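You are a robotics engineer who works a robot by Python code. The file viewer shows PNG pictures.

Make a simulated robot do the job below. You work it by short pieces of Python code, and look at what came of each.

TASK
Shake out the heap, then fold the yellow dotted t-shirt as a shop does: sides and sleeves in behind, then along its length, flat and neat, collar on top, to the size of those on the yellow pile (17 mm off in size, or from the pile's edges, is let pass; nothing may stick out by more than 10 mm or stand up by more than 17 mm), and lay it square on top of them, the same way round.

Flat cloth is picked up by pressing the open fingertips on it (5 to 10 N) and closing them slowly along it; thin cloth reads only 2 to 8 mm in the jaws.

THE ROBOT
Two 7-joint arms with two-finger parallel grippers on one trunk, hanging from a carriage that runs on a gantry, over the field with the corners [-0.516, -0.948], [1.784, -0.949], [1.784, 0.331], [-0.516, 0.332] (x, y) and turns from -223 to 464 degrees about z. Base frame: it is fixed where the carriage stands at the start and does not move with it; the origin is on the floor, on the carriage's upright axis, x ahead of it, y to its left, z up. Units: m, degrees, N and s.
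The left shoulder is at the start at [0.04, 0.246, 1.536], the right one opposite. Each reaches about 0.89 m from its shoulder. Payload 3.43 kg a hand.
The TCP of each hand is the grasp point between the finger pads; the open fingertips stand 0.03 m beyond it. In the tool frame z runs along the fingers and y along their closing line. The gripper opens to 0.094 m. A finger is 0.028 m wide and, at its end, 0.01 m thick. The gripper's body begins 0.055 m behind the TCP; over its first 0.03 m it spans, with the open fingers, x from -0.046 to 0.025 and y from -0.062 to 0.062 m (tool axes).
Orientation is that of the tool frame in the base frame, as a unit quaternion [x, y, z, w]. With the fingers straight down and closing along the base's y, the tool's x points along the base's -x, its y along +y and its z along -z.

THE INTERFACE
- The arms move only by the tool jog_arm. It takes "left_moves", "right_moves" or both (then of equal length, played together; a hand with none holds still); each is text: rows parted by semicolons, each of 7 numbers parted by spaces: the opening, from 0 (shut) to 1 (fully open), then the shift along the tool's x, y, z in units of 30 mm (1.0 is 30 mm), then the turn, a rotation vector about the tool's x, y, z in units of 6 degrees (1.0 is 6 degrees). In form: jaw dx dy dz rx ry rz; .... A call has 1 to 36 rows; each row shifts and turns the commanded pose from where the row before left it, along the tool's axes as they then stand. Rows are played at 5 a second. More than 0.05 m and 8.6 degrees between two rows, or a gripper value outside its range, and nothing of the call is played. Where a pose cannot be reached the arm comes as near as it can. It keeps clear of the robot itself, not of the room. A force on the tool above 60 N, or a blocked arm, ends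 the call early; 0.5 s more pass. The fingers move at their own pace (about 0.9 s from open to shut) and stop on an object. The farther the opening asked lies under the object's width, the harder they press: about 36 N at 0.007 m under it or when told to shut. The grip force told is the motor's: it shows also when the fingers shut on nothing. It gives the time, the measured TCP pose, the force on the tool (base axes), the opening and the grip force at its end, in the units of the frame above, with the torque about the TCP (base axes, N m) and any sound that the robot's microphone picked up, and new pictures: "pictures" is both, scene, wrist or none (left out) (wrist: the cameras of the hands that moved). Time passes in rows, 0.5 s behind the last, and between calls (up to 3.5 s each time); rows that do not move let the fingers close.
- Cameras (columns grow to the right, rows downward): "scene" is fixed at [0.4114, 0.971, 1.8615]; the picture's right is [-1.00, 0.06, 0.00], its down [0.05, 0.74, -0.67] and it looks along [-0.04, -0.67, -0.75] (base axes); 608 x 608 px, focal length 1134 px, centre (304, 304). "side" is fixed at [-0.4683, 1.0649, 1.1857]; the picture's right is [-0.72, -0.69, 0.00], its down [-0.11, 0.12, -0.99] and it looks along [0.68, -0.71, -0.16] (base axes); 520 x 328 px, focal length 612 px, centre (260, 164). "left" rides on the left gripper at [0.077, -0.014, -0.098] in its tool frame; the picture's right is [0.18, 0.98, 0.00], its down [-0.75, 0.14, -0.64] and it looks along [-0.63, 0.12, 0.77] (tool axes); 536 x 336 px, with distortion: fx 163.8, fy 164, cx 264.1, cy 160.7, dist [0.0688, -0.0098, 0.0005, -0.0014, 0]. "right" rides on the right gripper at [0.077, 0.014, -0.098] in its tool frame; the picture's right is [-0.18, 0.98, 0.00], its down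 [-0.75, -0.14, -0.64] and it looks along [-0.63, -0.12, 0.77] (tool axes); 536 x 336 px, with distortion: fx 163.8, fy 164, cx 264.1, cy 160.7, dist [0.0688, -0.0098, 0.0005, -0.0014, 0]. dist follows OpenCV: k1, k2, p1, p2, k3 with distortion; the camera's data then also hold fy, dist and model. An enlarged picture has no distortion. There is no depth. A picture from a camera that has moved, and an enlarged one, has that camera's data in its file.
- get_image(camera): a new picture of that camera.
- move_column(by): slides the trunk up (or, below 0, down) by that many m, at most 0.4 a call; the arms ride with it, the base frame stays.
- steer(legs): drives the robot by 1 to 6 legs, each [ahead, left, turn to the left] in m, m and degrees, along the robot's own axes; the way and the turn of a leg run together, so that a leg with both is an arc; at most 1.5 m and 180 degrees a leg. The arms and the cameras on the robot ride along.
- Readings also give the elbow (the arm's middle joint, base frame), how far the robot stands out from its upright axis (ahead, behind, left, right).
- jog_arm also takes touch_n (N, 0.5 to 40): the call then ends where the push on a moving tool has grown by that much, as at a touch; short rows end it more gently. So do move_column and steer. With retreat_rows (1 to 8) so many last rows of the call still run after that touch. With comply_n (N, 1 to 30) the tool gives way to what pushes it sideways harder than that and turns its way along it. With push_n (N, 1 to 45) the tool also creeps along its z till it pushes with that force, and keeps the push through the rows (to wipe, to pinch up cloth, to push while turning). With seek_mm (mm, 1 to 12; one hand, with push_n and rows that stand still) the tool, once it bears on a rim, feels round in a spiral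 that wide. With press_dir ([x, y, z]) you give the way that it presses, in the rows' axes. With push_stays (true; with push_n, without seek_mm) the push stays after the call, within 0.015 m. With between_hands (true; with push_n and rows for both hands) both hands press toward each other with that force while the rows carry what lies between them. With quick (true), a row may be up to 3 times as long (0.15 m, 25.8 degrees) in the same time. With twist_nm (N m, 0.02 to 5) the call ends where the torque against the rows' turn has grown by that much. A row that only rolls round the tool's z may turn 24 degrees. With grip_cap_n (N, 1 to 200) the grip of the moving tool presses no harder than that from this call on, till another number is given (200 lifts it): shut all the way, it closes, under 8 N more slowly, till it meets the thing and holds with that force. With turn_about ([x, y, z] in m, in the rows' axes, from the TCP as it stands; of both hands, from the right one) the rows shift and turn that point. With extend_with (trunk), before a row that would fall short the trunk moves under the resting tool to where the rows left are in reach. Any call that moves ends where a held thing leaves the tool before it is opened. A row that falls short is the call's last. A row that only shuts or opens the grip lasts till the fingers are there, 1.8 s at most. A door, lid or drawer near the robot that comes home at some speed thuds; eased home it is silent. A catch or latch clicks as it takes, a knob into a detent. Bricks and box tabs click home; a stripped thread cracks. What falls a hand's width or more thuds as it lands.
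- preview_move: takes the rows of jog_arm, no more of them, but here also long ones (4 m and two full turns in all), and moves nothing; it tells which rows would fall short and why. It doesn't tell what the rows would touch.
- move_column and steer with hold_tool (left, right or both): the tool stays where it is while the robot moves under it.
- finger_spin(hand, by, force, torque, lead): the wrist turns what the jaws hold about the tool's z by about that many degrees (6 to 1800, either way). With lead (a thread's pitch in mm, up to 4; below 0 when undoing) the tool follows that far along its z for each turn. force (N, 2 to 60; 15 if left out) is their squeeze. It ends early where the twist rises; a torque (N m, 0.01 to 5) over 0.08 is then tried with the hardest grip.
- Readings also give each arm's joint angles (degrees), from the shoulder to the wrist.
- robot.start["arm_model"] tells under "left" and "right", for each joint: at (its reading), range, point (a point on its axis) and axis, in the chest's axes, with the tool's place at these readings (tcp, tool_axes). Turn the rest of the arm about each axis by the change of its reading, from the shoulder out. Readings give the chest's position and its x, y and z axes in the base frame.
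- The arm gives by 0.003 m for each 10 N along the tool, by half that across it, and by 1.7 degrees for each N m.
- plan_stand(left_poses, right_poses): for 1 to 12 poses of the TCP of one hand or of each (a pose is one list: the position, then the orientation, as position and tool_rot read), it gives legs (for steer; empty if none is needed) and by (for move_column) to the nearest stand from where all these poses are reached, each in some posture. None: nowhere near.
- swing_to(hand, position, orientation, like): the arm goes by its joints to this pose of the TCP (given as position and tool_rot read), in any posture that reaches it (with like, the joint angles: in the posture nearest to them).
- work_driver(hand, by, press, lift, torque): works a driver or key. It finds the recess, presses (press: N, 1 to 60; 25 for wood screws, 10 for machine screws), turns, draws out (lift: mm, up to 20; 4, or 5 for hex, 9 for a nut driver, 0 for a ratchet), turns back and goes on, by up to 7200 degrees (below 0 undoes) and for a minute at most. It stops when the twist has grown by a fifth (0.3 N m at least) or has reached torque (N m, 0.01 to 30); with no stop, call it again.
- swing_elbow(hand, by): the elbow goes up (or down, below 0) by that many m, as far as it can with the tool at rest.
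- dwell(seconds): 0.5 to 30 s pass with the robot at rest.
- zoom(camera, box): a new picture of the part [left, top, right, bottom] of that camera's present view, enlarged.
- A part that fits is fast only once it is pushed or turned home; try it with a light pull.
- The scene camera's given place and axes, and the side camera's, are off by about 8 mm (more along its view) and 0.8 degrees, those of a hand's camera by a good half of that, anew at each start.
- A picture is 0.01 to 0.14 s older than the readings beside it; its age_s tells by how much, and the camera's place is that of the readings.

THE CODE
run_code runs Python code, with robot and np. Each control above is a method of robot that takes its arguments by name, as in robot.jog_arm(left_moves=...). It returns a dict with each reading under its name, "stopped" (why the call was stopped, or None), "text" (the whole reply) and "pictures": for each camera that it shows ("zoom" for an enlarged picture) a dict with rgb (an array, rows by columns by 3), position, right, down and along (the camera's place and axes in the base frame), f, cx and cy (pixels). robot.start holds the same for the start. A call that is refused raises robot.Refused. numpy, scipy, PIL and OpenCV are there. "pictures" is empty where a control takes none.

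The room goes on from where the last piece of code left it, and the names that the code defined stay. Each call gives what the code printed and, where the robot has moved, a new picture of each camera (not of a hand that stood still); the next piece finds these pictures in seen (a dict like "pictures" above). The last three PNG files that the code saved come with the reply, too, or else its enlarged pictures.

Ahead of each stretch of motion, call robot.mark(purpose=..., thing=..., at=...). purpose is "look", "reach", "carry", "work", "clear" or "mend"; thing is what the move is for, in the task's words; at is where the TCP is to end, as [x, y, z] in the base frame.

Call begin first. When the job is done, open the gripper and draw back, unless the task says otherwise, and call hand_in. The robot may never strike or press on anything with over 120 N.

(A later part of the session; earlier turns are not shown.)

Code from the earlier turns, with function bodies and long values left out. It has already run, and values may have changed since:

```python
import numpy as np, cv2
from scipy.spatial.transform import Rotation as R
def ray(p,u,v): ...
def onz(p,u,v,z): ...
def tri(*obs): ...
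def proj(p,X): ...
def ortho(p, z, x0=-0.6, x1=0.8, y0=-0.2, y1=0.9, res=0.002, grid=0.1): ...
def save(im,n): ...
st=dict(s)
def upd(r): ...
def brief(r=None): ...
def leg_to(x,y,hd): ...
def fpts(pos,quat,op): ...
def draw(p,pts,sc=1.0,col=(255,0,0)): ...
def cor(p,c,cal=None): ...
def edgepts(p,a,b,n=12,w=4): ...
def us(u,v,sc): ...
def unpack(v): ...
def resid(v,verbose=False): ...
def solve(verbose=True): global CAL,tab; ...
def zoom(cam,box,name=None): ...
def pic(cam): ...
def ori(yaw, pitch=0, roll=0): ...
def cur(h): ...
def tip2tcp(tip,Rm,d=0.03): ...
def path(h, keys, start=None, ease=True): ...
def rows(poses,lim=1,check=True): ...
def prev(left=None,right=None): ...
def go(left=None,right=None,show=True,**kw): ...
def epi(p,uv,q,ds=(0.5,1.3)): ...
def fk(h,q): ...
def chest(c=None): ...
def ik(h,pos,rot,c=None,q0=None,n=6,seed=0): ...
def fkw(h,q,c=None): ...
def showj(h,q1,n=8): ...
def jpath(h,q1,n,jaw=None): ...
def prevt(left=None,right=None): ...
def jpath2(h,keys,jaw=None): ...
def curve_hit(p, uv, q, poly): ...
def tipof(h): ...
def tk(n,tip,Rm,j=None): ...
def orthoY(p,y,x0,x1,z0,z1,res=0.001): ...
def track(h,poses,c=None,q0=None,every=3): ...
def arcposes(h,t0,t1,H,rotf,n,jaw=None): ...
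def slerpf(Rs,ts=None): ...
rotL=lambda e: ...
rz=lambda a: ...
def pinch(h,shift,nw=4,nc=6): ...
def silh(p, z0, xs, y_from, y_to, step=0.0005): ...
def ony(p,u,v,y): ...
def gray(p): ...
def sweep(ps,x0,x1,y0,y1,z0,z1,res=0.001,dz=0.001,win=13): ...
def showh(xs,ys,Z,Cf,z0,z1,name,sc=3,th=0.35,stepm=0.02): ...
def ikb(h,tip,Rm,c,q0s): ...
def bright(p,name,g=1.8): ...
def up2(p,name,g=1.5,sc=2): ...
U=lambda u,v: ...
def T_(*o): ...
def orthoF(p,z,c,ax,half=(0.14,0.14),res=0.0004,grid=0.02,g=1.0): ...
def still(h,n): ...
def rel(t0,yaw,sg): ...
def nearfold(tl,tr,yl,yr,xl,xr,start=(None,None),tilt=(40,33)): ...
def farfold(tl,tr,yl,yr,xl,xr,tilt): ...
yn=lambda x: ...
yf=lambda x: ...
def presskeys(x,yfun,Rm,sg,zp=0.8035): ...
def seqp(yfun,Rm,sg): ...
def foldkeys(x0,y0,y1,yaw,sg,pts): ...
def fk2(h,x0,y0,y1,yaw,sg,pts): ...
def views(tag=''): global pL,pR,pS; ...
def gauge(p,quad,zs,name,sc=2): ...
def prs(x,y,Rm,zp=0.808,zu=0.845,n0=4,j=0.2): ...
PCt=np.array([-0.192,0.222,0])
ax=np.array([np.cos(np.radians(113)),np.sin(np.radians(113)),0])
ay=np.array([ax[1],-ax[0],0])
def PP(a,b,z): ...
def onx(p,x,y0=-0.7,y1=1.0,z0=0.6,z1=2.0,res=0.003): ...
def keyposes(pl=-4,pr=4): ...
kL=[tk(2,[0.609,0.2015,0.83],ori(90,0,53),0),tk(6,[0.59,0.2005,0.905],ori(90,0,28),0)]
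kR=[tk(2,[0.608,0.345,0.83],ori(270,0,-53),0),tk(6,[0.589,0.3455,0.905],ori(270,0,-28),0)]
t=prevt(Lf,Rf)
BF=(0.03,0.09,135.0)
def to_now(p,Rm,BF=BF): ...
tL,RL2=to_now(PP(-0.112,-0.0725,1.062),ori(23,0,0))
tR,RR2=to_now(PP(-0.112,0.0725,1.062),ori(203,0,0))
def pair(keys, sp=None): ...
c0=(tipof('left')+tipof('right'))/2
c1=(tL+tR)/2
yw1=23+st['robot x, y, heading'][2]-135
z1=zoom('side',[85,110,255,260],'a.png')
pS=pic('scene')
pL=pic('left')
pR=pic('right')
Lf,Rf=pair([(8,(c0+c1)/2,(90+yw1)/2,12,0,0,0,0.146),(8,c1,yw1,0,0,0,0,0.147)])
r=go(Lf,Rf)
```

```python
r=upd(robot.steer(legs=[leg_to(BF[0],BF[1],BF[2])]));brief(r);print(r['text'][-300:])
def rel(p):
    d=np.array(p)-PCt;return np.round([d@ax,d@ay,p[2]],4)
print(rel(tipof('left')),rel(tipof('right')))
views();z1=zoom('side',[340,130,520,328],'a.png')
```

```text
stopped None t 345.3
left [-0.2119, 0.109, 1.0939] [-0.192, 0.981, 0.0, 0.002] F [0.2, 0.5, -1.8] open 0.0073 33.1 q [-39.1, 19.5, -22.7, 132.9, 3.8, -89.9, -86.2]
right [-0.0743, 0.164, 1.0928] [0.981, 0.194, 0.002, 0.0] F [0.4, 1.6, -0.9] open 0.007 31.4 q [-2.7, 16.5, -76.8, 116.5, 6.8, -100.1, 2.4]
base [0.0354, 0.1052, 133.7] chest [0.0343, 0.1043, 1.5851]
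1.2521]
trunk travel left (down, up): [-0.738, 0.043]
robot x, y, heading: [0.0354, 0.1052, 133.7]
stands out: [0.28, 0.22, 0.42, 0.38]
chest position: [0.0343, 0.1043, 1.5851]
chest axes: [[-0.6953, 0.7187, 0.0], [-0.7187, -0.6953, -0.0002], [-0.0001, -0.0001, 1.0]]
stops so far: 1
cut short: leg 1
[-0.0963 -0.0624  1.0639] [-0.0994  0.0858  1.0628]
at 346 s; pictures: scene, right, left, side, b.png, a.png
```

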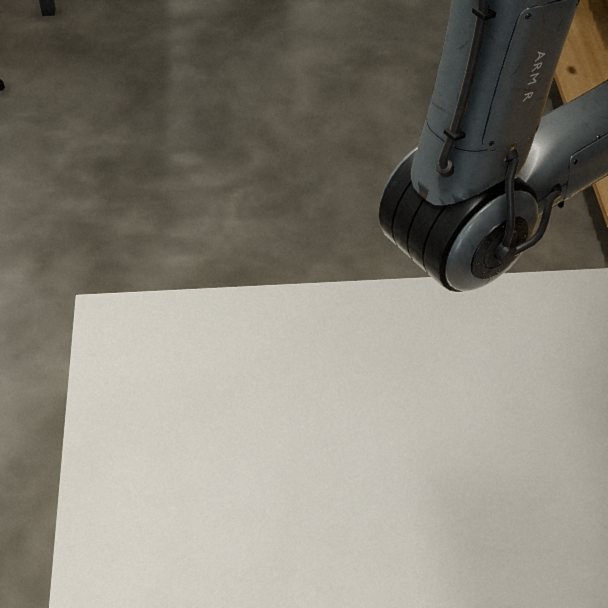

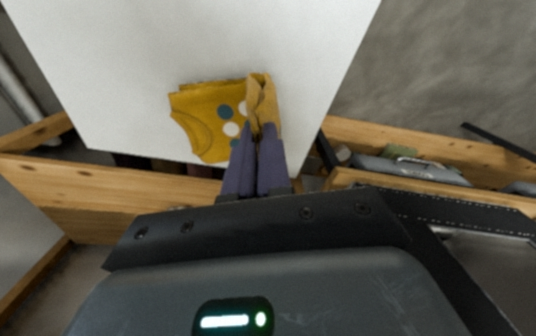

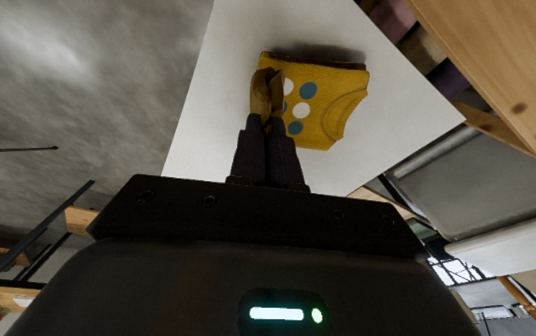

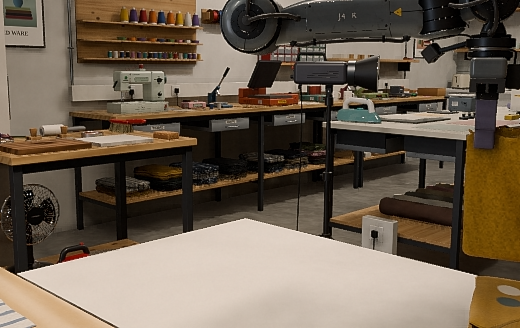

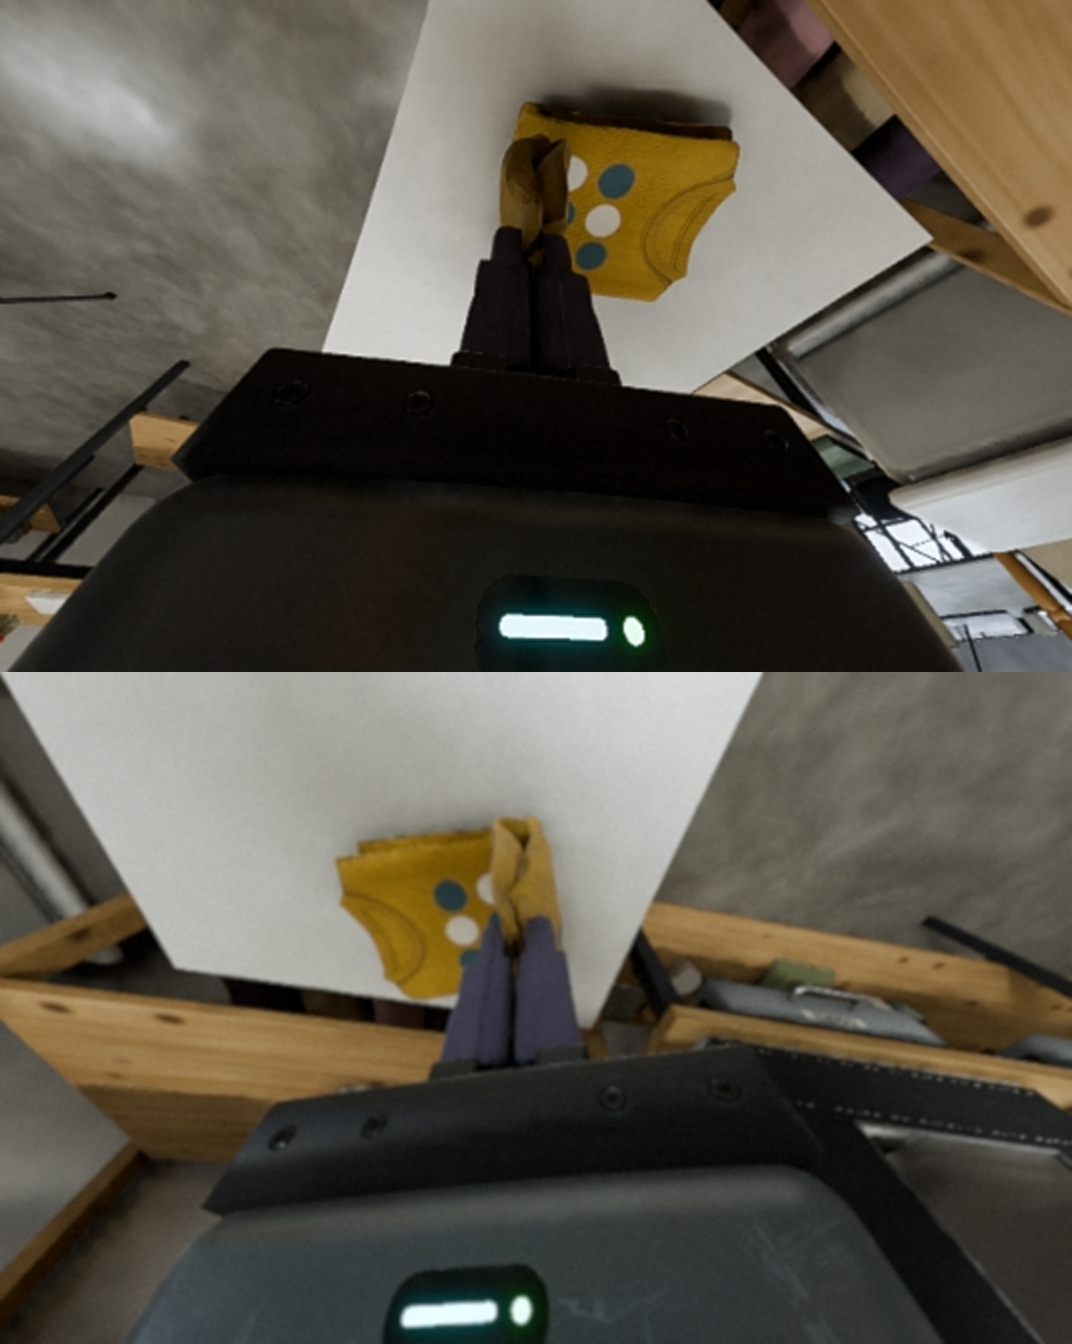

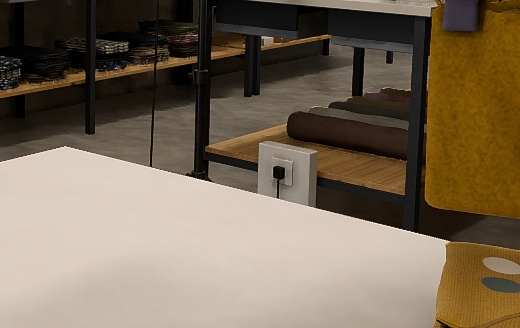

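```python
print(r['text'][:600])
zL=zoom('left',[225,40,395,165]);zR=zoom('right',[150,60,320,175])
a=np.hstack([orthoF(zL,0.855,PCt,ax,half=(0.12,0.14),res=0.0005,g=1.5),orthoF(zR,0.855,PCt,ax,half=(0.12,0.14),res=0.0005,g=1.2)])
save(a,'a.png')
save(np.vstack([np.clip(zL['rgb']*1.5,0,255).astype(np.uint8),zR['rgb']]),'b.png')
# shelf board at z 0.84 and 1.2, front edges
for nm,p,uvs in[('L low',pL,[U(690,45),U(900,205)]),('L high',pL,[U(805,0),U(1071,310)]),('R low',pR,[U(230,1000-672),U(440,1030-672)])]:
    for z in(0.84,1.19,1.21): print(nm,z,[onz(p,*uv,z)[:2].round(3).tolist() for uv in uvs])
print(pL['position'],pR['position'])
```

```text
t: 345.3
left_position: [-0.2119, 0.109, 1.0939]
left_tool_rot: [-0.192, 0.981, 0.0, 0.002]
left_contact_force: [0.2, 0.5, -1.8]
left_ft_torque: [-0.11, 0.16, 0.07]
left_opening: 0.0073
left_finger_force: 33.1
left_joint angles: [-39.1, 19.5, -22.7, 132.9, 3.8, -89.9, -86.2]
left_elbow: [-0.118, -0.239, 1.316]
right_position: [-0.0743, 0.164, 1.0928]
right_tool_rot: [0.981, 0.194, 0.002, 0.0]
right_contact_force: [0.4, 1.6, -0.9]
right_ft_torque: [-0.26, 0.21, 0.21]
right_opening: 0.007
right_finger_force: 31.4
right_joint angles: [-2.7, 16.5, -76.8, 116.5, 6.8, -100.1, 2.4]
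right_elbow: [0.23
L low 0.84 [[-0.334, 0.185], [-0.356, 0.465]]
L low 1.19 [[-0.271, 0.072], [-0.271, 0.07]]
L low 1.21 [[-0.268, 0.065], [-0.266, 0.047]]
L high 0.84 [[-0.392, 0.236], [-0.393, 0.781]]
L high 1.19 [[-0.271, 0.072], [-0.271, 0.068]]
L high 1.21 [[-0.264, 0.062], [-0.264, 0.027]]
R low 0.84 [[-0.37, 0.506], [-0.376, 0.235]]
R low 1.19 [[0.004, 0.177], [0.004, 0.178]]
R low 1.21 [[0.026, 0.159], [0.026, 0.175]]
[-0.27165116  0.07268765  1.1876273 ] [0.00342564 0.17803231 1.18931425]
at 346 s; pictures: a.png, b.png
```

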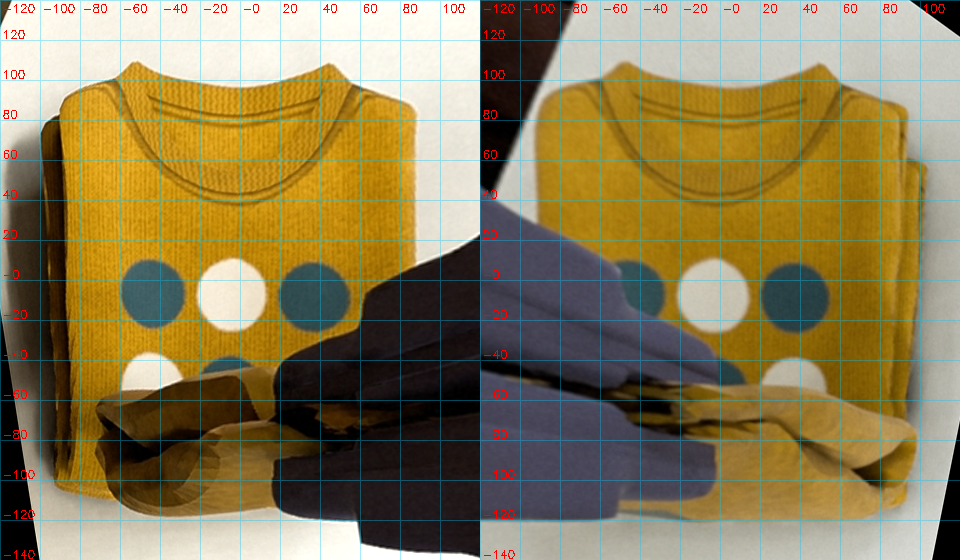

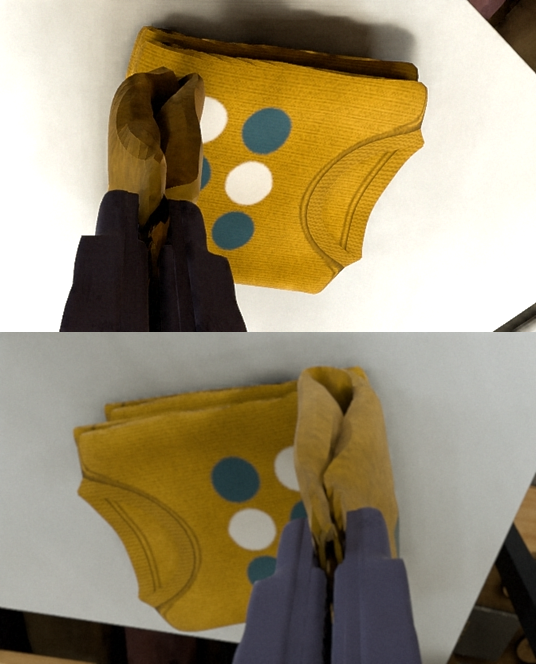

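```python
for z in(0.893,0.90): print(z,rel(onz(zL,160,68,z)),rel(onz(zR,330,35,z)))
zSd=zoom('side',[440,120,520,328],'a.png')
print(zSd['rgb'].shape)
def dkeys(seq,b0=-0.002,sp=0.147):
    return pair([(n,PP(a,b0,z),23,-t,-p,p,j,sp) for n,a,z,t,p,j in seq])
seq1=[(5,-0.110,1.030,0,0,0),(3,-0.098,1.008,2,0,0),(6,-0.025,0.955,12,1.5,0)]
seq2=[(7,0.058,0.878,24,3,0),(3,0.060,0.878,24,3,0.22),(5,0.115,0.876,22,3,0.22),(5,0.10,0.93,8,4,0.3)]
Lf,Rf=dkeys(seq1+seq2);print(len(Lf),prevt(Lf,Rf)[:500])
for i in(5,14,21,29,34):
    for h,G in(('left',Lf),('right',Rf)):
        o=ik(h,G[i][0],G[i][1],n=1);_,_,pts=fkw(h,o['q']);print(i,h,o['q'],o['margin'],o['elbow'],pts[4].round(3),pts[5].round(3))
```

```text
0.893 [-0.0901 -0.0783  0.893 ] [-0.0949  0.1033  0.893 ]
0.9 [-0.0905 -0.0796  0.9   ] [-0.0955  0.1047  0.9   ]
(328, 520, 3)
35 every row is in reach
5 left [ -38.   20.  -30.  127.   44.  -84. -119.] 16.9 [-0.12 -0.23  1.31] [-0.158  0.041  1.257] [-0.22   0.089  1.249]
5 right [ -4.  14. -76. 109.  -1. -95.   7.] 19.9 [0.23 0.33 1.25] [-0.013  0.185  1.24 ] [-0.079  0.145  1.246]
14 left [-18.   9. -24. 101.   5. -93. -90.] 21.6 [-0.15 -0.12  1.26] [-0.234  0.14   1.181] [-0.264  0.211  1.169]
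14 right [-13.  -0. -33.  92. -42. -85.   5.] 22.8 [0.21 0.25 1.25] [-0.062  0.312  1.175] [-0.13   0.275  1.172]
21 left [ 16.   0. -24.  48. -51. -84. -39.] 23.4 [-0.25  0.06  1.27] [-0.345  0.275  1.111] [-0.307  0.336  1.081]
21 right [ 11.  -3. -24.  51. -60. -66.  10.] 20.0 [0.1  0.35 1.26] [-0.118  0.443  1.1  ] [-0.175  0.394  1.079]
29 left [ 28.  -3. -30.  31. -44. -75. -43.] 19.7 [-0.27  0.12  1.3 ] [-0.366  0.321  1.123] [-0.333  0.379  1.082]
29 right [ 18.  -3. -23.  43. -57. -64.   4.] 20.1 [0.07 0.38 1.27] [-0.135  0.482  1.108] [-0.195  0.438  1.082]
34 left [  4.   4. -24.  77. -36. -86. -52.] 27.4 [-0.22 -0.01  1.25] [-0.315  0.246  1.165] [-0.295  0.32   1.149]
34 right [  3.   3. -29.  77. -54. -74.  12.] 25.9 [0.16 0.34 1.25] [-0.101  0.425  1.159] [-0.163  0.379  1.146]
at 346 s; pictures: scene, side, a.png
```

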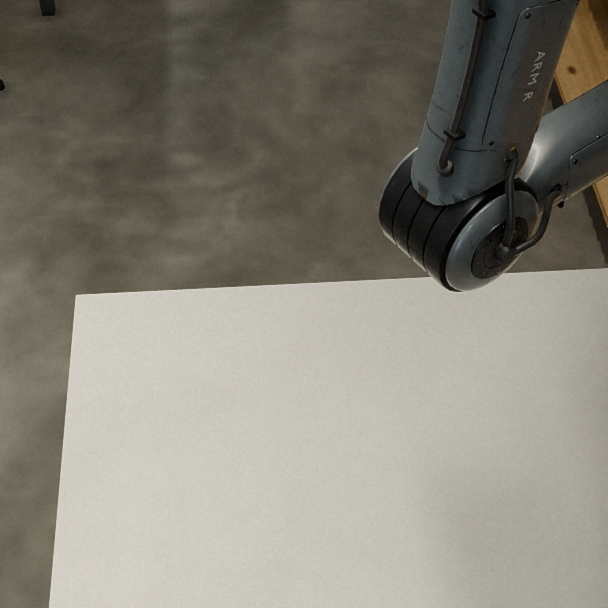

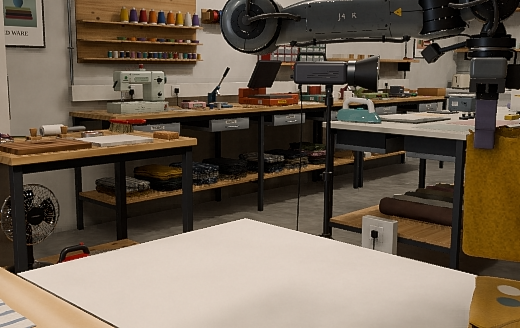

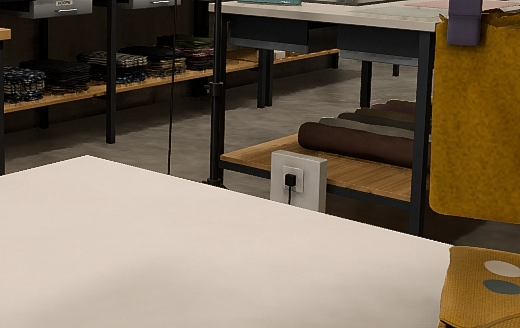

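```python
seq1=[(5,-0.113,1.030,0,0,0),(3,-0.100,1.008,2,0,0),(6,-0.025,0.955,12,2,0)]
Lf,Rf=dkeys(seq1,b0=-0.003)
robot.mark(purpose='carry',thing='lay the folded t-shirt on the yellow pile',at=[-0.288,0.258,0.905])
r=go(Lf,Rf)
print(rel(tipof('left')),rel(tipof('right')))
def arm_pts(h): return fkw(h,np.array(st[h+'_joint angles']))[2].round(3)[3:6].tolist()
print(arm_pts('left'))
zL=zoom('left',[190,30,400,170]);zR=zoom('right',[130,45,340,185])
save(np.vstack([np.clip(zL['rgb']*1.5,0,255).astype(np.uint8),np.clip(zR['rgb']*1.2,0,255).astype(np.uint8)]),'b.png')
zSd=zoom('side',[440,230,520,328],'a.png')
```

```text
stopped None t 349.5
left [-0.2545, 0.1749, 0.9842] [-0.2, 0.974, -0.107, 0.005] F [-0.6, 0.0, -1.8] open 0.0073 33.0 q [-17.2, 9.2, -24.2, 100.7, 1.9, -93.5, -87.0]
right [-0.1195, 0.2317, 0.984] [0.974, 0.201, 0.002, 0.106] F [1.1, 1.9, 1.9] open 0.007 31.9 q [-17.4, -0.4, -37.1, 94.7, -6.8, -85.6, -26.4]
base [0.0352, 0.1053, 133.7] chest [0.034, 0.1041, 1.5851]
["left joints allow a turn about the tool's z of: [140.0, -320.0]", "right joints allow a turn about the tool's z of: [130.0, -290.0]", 'stops so far: 1']
[-0.0253 -0.0769  0.9549] [-0.0256  0.0694  0.9547]
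[[-0.152, -0.118, 1.255], [-0.238, 0.143, 1.181], [-0.264, 0.216, 1.17]]
at 350 s; pictures: scene, right, left, side, b.png, a.png
```

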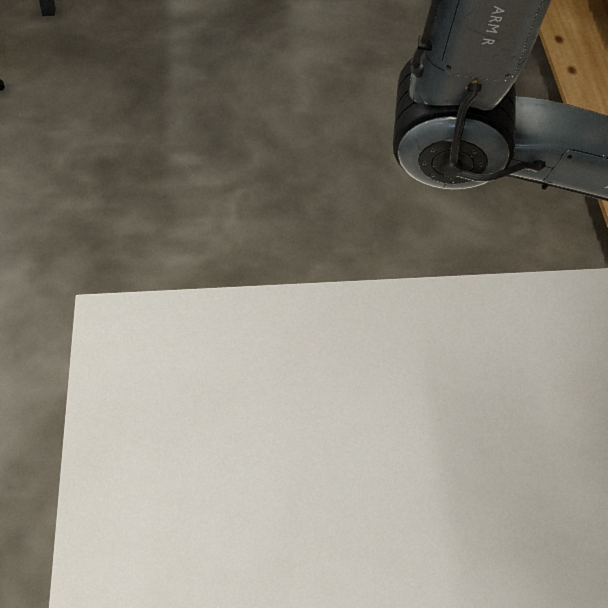

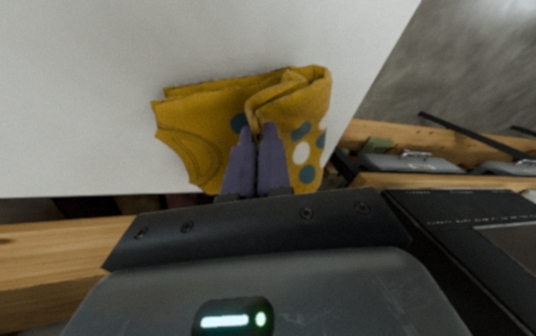

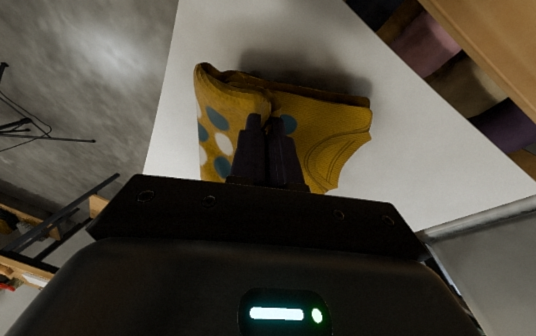

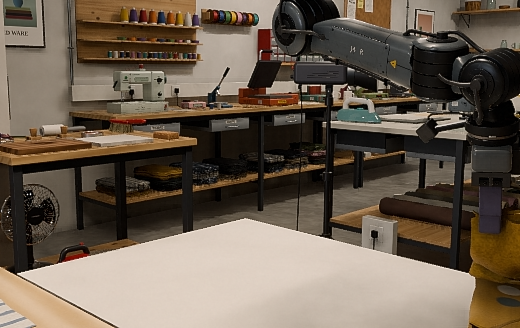

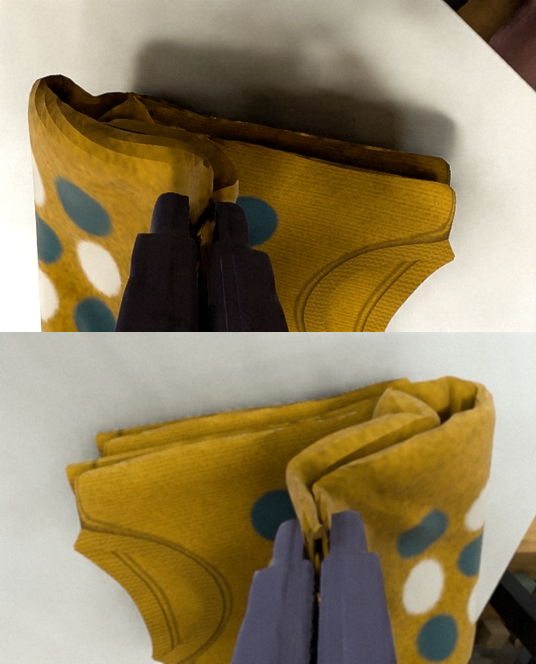

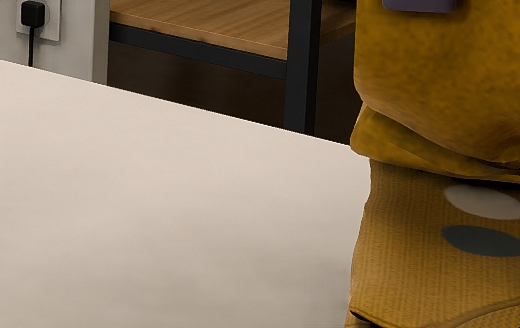

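```python
for z in(0.86,0.87,0.88,0.89):
    print(z,'Lfold',rel(onz(zL,33,85,z)),'Lkink',rel(onz(zL,135,95,z)),'Rfold',rel(onz(zR,488,58,z)),'Rkink',rel(onz(zR,385,58,z)))
print(tri((zR,385,58),(zSd,350,147)))
a=np.hstack([orthoF(zL,0.865,PCt,ax,half=(0.12,0.16),res=0.0005,g=1.8),orthoF(zR,0.865,PCt,ax,half=(0.12,0.16),res=0.0005,g=1.3)])
save(a,'a.png')
z2=zoom('left',[188,50,288,115]);z3=zoom('right',[240,55,340,120])
save(np.vstack([np.clip(z2['rgb']*2.2,0,255).astype(np.uint8),np.clip(z3['rgb']*1.3,0,255).astype(np.uint8)]),'b.png')
```

```text
0.86 Lfold [-0.1361 -0.0894  0.86  ] Lkink [-0.0802 -0.0965  0.86  ] Rfold [-0.1384  0.08    0.86  ] Rkink [-0.0808  0.0931  0.86  ]
0.87 Lfold [-0.1304 -0.0917  0.87  ] Lkink [-0.077  -0.0986  0.87  ] Rfold [-0.1328  0.0833  0.87  ] Rkink [-0.0778  0.0958  0.87  ]
0.88 Lfold [-0.1248 -0.0941  0.88  ] Lkink [-0.0739 -0.1006  0.88  ] Rfold [-0.1271  0.0866  0.88  ] Rkink [-0.0748  0.0985  0.88  ]
0.89 Lfold [-0.1191 -0.0964  0.89  ] Lkink [-0.0707 -0.1026  0.89  ] Rfold [-0.1215  0.0899  0.89  ] Rkink [-0.0718  0.1012  0.89  ]
(array([-0.07409625,  0.18671303,  0.86785854]), [0.0005, 0.0005])
at 354 s; pictures: a.png, b.png
```

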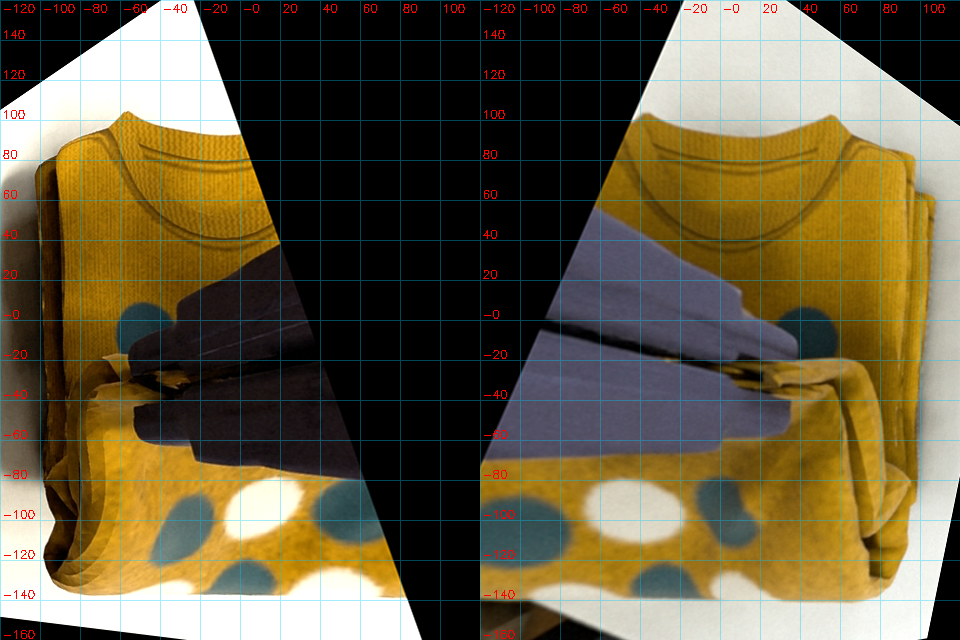

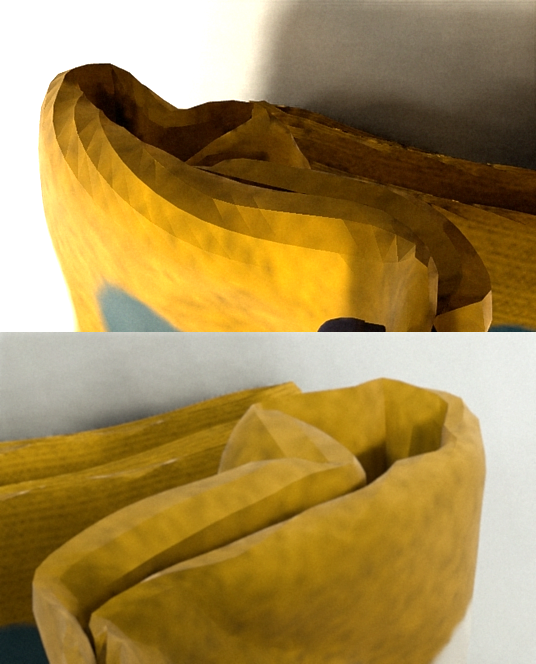

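```python
robot.mark(purpose='mend',thing='fold end of the t-shirt, curled under on the pile',at=[-0.21,0.07,1.035])
seq=[(6,-0.088,1.036,2,0,0),(4,-0.136,1.032,0,0,0),(4,-0.138,1.004,0,0,0)]
Lf,Rf=dkeys(seq,b0=-0.003);t=prevt(Lf,Rf);print(t[:300])
if t.startswith('every'):
    r=go(Lf,Rf)
    print(rel(tipof('left')),rel(tipof('right')))
    zL=zoom('left',[210,30,400,150]);zR=zoom('right',[130,45,320,165])
    save(np.vstack([np.clip(zL['rgb']*1.5,0,255).astype(np.uint8),np.clip(zR['rgb']*1.2,0,255).astype(np.uint8)]),'b.png')
    zSd=zoom('side',[440,180,520,328],'a.png')
```

```text
every row is in reach
stopped None t 357.4
left [-0.2089, 0.0653, 1.0337] [-0.199, 0.98, 0.002, 0.0] F [0.8, 1.7, -1.2] open 0.0073 32.6 q [-46.4, 17.4, -16.4, 125.5, 1.8, -76.3, -89.0]
right [-0.0734, 0.1235, 1.0339] [0.98, 0.2, 0.003, 0.003] F [1.9, 0.6, 1.7] open 0.007 31.7 q [-2.5, 13.0, -80.7, 104.5, 2.4, -91.5, 9.5]
base [0.0352, 0.1053, 133.6] chest [0.0339, 0.1043, 1.5843]
["left joints allow a turn about the tool's z of: [190.0, -110.0]", "right joints allow a turn about the tool's z of: [220.0, -240.0]", 'stops so far: 1']
[-0.1375 -0.0768  1.0037] [-0.1372  0.0708  1.0039]
at 358 s; pictures: scene, right, left, side, b.png, a.png
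```

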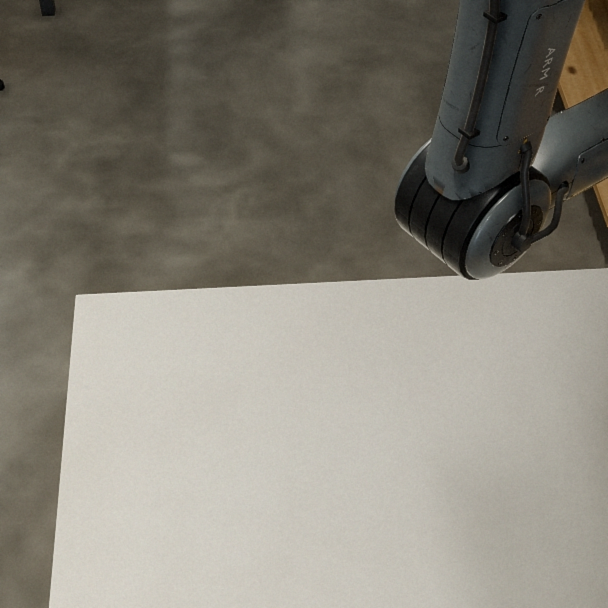

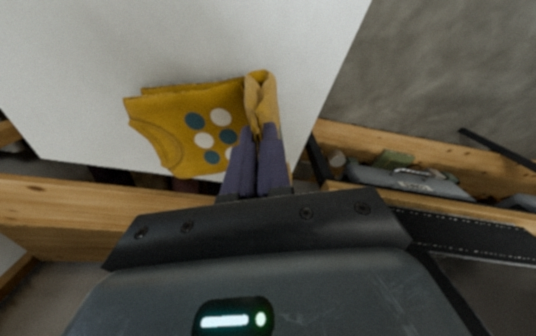

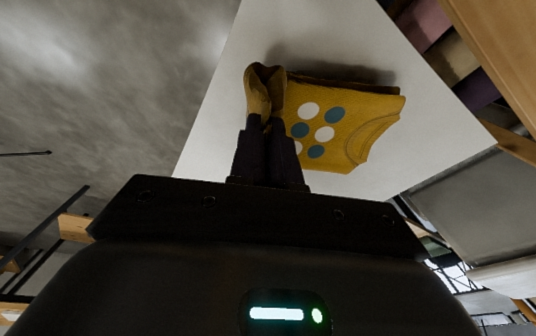

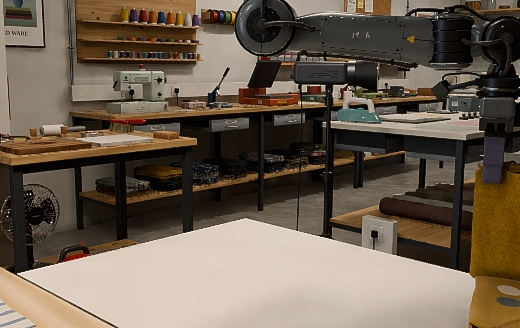

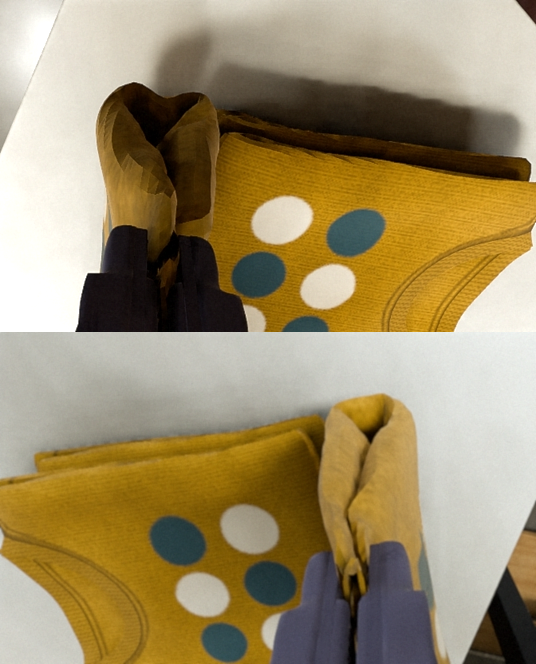

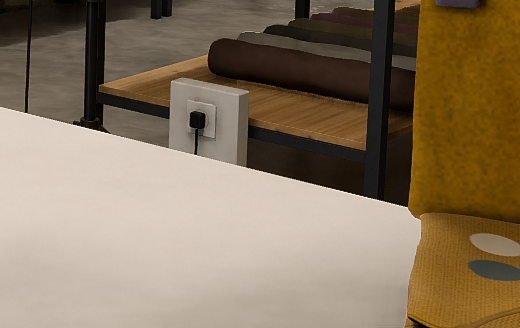

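```python
robot.mark(purpose='carry',thing='lay the folded t-shirt on the yellow pile',at=[-0.288,0.258,0.905])
seq=[(5,-0.072,0.988,5,0,0),(4,-0.022,0.957,12,2,0),(4,0.018,0.922,18,3,0)]
Lf,Rf=dkeys(seq,b0=-0.003);t=prevt(Lf,Rf);print(t[:300])
if t.startswith('every'):
    r=go(Lf,Rf)
    print(rel(tipof('left')),rel(tipof('right')));print(arm_pts('left'))
    zL=zoom('left',[160,40,390,190]);zR=zoom('right',[140,50,370,200])
    save(np.vstack([np.clip(zL['rgb']*1.8,0,255).astype(np.uint8),np.clip(zR['rgb']*1.2,0,255).astype(np.uint8)]),'b.png')
    zSd=zoom('side',[440,240,520,328],'a.png')
    a=np.hstack([orthoF(zL,0.865,PCt,ax,half=(0.12,0.16),res=0.0005,g=1.8),orthoF(zR,0.865,PCt,ax,half=(0.12,0.16),res=0.0005,g=1.3)])
    save(a,'c.png')
```

```text
every row is in reach
stopped None t 361.3
left [-0.271, 0.2177, 0.9512] [-0.201, 0.967, -0.159, 0.002] F [-1.0, 1.6, -0.2] open 0.0073 32.8 q [-5.7, 4.6, -25.9, 83.9, -0.6, -95.0, -84.0]
right [-0.1362, 0.2756, 0.9518] [0.967, 0.201, 0.006, 0.154] F [1.1, 0.9, 2.1] open 0.007 31.7 q [-13.1, -8.2, -21.8, 83.5, -17.0, -85.2, -31.5]
base [0.0352, 0.1053, 133.6] chest [0.034, 0.1042, 1.5844]
["left joints allow a turn about the tool's z of: [160.0, -170.0]", "right joints allow a turn about the tool's z of: [50.0, -280.0]", 'stops so far: 1']
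[ 0.0177 -0.0761  0.9227] [0.0185 0.0709 0.9232]
[[-0.178, -0.05, 1.244], [-0.261, 0.205, 1.149], [-0.283, 0.278, 1.131]]
at 362 s; pictures: scene, right, left, side, b.png, a.png, c.png
```

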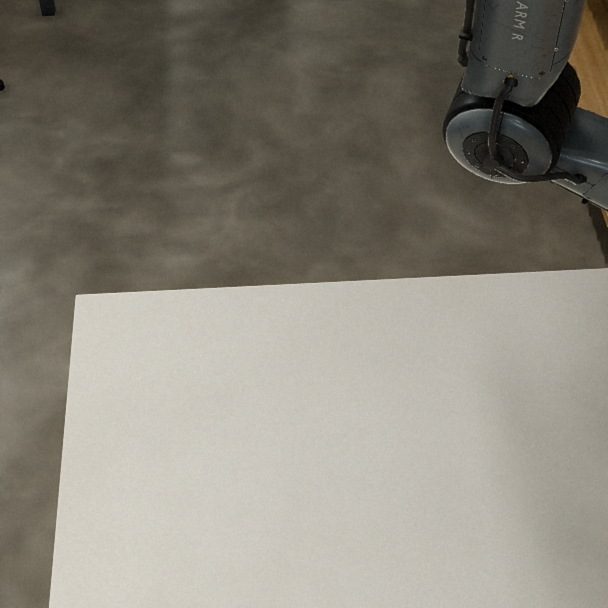

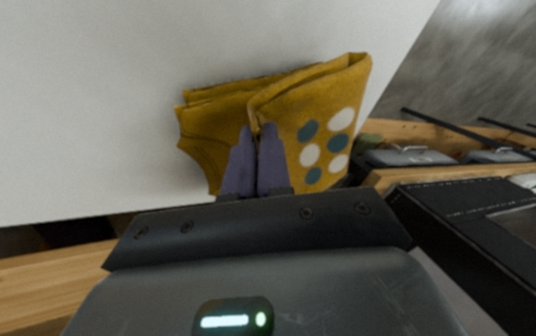

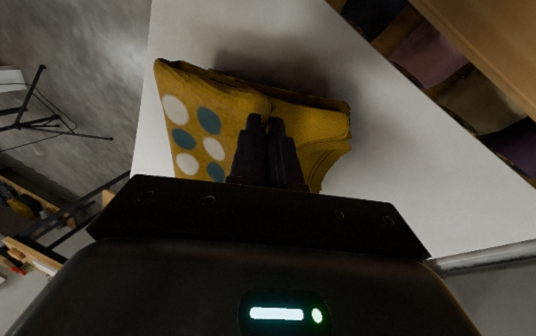

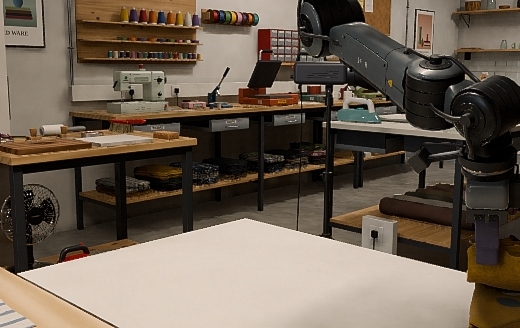

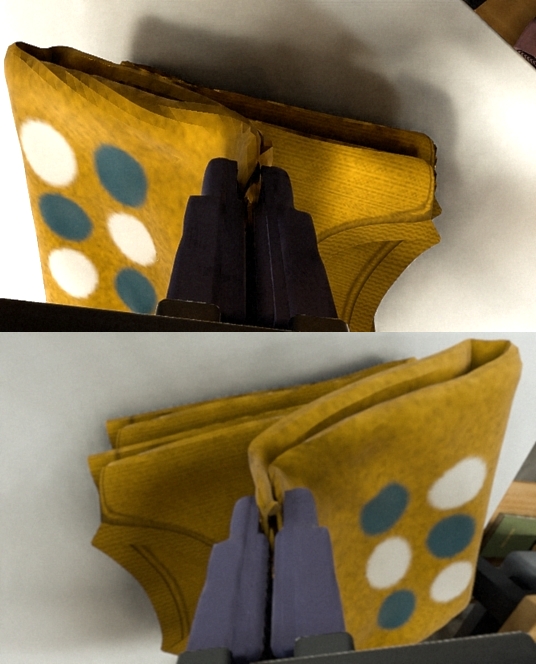

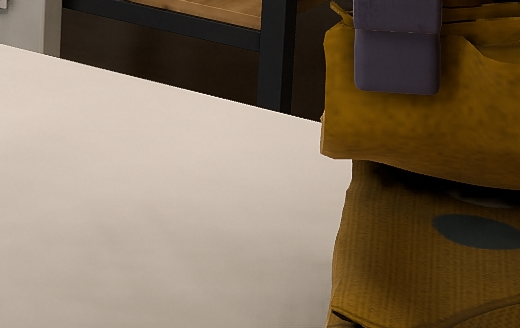

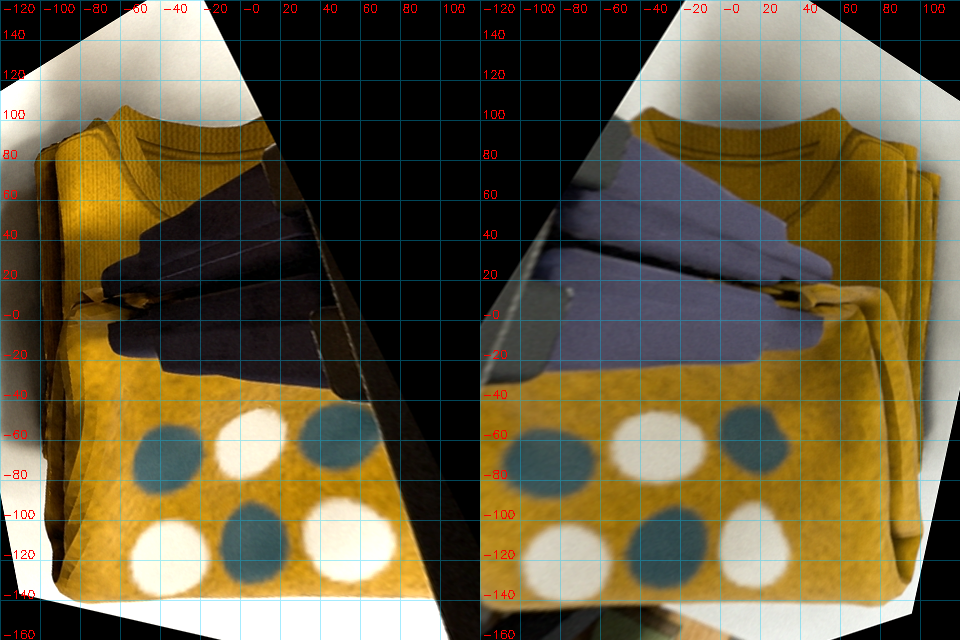

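```python
seq=[(4,0.046,0.895,22,3,0),(3,0.060,0.879,24,3,0)]
Lf,Rf=dkeys(seq,b0=-0.003);t=prevt(Lf,Rf);print(t[:300])
if t.startswith('every'):
    r=go(Lf,Rf)
    print(rel(tipof('left')),rel(tipof('right')));print(arm_pts('left'))
    zL=zoom('left',[120,45,370,200]);zR=zoom('right',[160,50,410,205])
    save(np.vstack([np.clip(zL['rgb']*1.8,0,255).astype(np.uint8),np.clip(zR['rgb']*1.2,0,255).astype(np.uint8)]),'b.png')
    zSd=zoom('side',[440,240,520,328],'a.png')
    a=np.hstack([orthoF(zL,0.868,PCt,ax,half=(0.12,0.16),res=0.0005,g=1.8),orthoF(zR,0.868,PCt,ax,half=(0.12,0.16),res=0.0005,g=1.3)])
    save(a,'c.png')
```

```text
every row is in reach
stopped None t 364.0
left [-0.2891, 0.2585, 0.9062] [-0.202, 0.957, -0.208, 0.018] F [-0.8, -1.1, 1.1] open 0.0073 33.5 q [7.9, -2.3, -24.4, 58.1, -1.4, -90.3, -84.6]
right [-0.154, 0.3164, 0.9067] [0.957, 0.2, 0.014, 0.21] F [1.1, -0.6, 1.8] open 0.007 31.9 q [0.6, -10.4, -10.4, 60.8, -34.7, -80.3, -23.8]
base [0.0352, 0.1053, 133.7] chest [0.0339, 0.1042, 1.5847]
["left joints allow a turn about the tool's z of: [220.0, -90.0]", "right joints allow a turn about the tool's z of: [10.0, -270.0]", 'stops so far: 1']
[ 0.0594 -0.0764  0.8788] [0.0598 0.0703 0.8794]
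[[-0.204, 0.035, 1.254], [-0.288, 0.267, 1.111], [-0.31, 0.335, 1.08]]
at 365 s; pictures: scene, right, left, side, b.png, a.png, c.png
```

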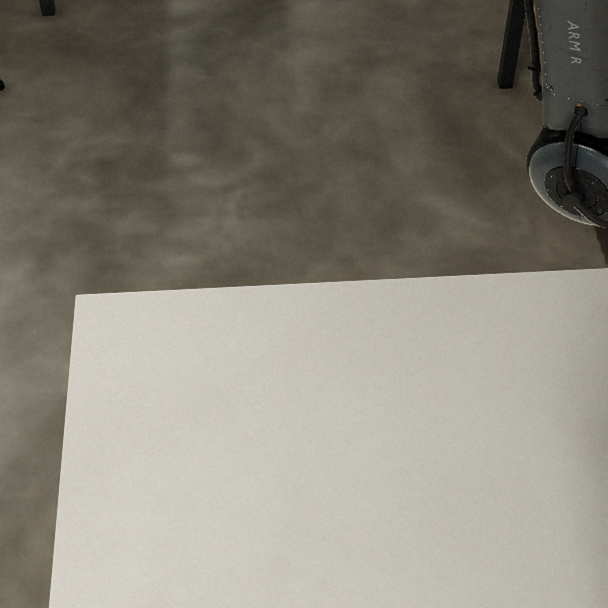

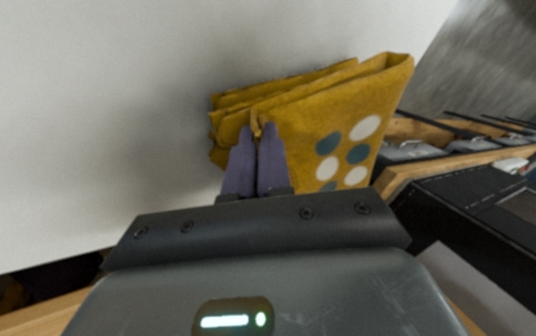

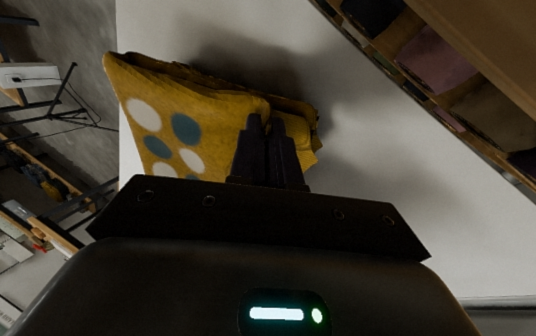

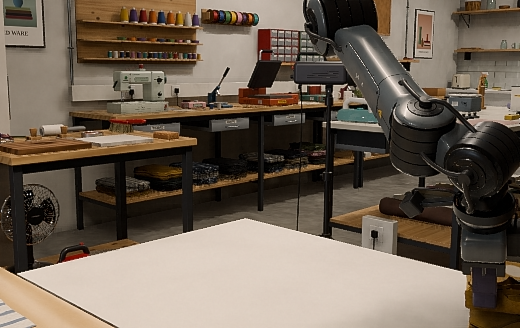

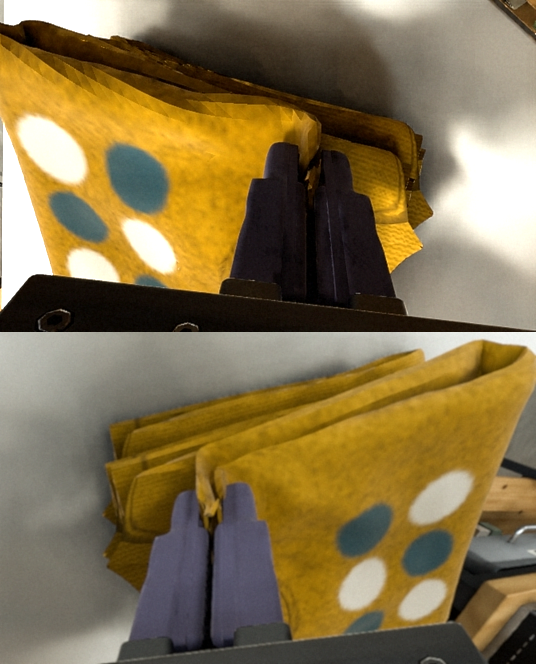

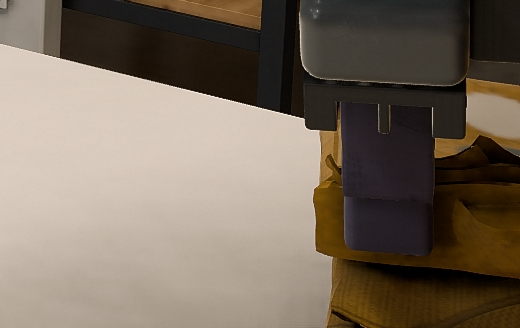

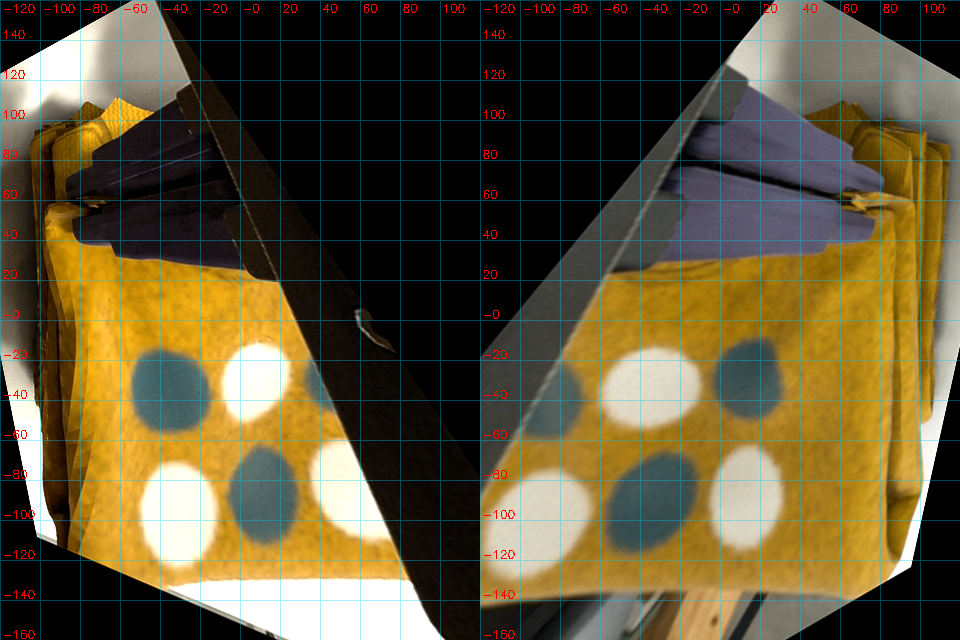

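```python
for nm,a_,b_ in[('up mid',(148,246),(362,251)),('low mid',(77,215),(427,219)),('low left',(52,150),(422,268)),('up left',(138,178),(362,293)),('low right',(88,272),(441,168))]:
    X,e=tri((zL,*a_),(zR,*b_));print(nm,rel(X),e)
pL=pic('left');pR=pic('right')
z2=zoom('left',[85,35,225,125]);z3=zoom('right',[300,35,440,125])
save(np.vstack([np.clip(z2['rgb']*2.2,0,255).astype(np.uint8),np.clip(z3['rgb']*1.3,0,255).astype(np.uint8)]),'b.png')
# view of each side on its own vertical plane
def sideview(p,b,a0=-0.15,a1=0.13,z0=0.79,z1=0.92,res=0.0003,g=1.5):
    A,Z=np.meshgrid(np.arange(a0,a1,res),np.arange(z1,z0,-res));X=PCt+A[...,None]*ax+b*ay+Z[...,None]*np.array([0,0,1.])
    uv=proj(p,X).astype(np.float32);im=np.clip(cv2.remap(np.ascontiguousarray(p['rgb']),uv[...,0],uv[...,1],cv2.INTER_CUBIC)*float(g),0,255).astype(np.uint8);ov=im.copy()
    for k in np.arange(-0.14,a1,0.02): c=int((k-a0)/res);cv2.line(ov,(c,0),(c,999),(0,200,255),1);cv2.putText(im,f'{k*1000:.0f}',(c+2,12),0,0.38,(255,0,0),1)
    for k in np.arange(0.80,z1,0.02): r_=int((z1-k)/res);cv2.line(ov,(0,r_),(9999,r_),(0,200,255),1);cv2.putText(im,f'{k:.2f}',(2,r_-2),0,0.38,(255,0,0),1)
    return cv2.addWeighted(ov,0.3,im,0.7,0)
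save(np.vstack([sideview(z2,-0.091,g=2.2),sideview(z3,0.089,g=1.3)]),'c.png')
```

```text
up mid [-0.017  -0.0089  0.8833] [0.0005, 0.0005]
low mid [-0.0657 -0.0078  0.884 ] [0.0005, 0.0005]
low left [-0.066  -0.0483  0.8897] [0.0009, 0.0009]
up left [-0.0192 -0.0493  0.8849] [0.0013, 0.0013]
low right [-0.0627  0.032   0.8864] [0.0, 0.0]
at 368 s; pictures: b.png, c.png
```

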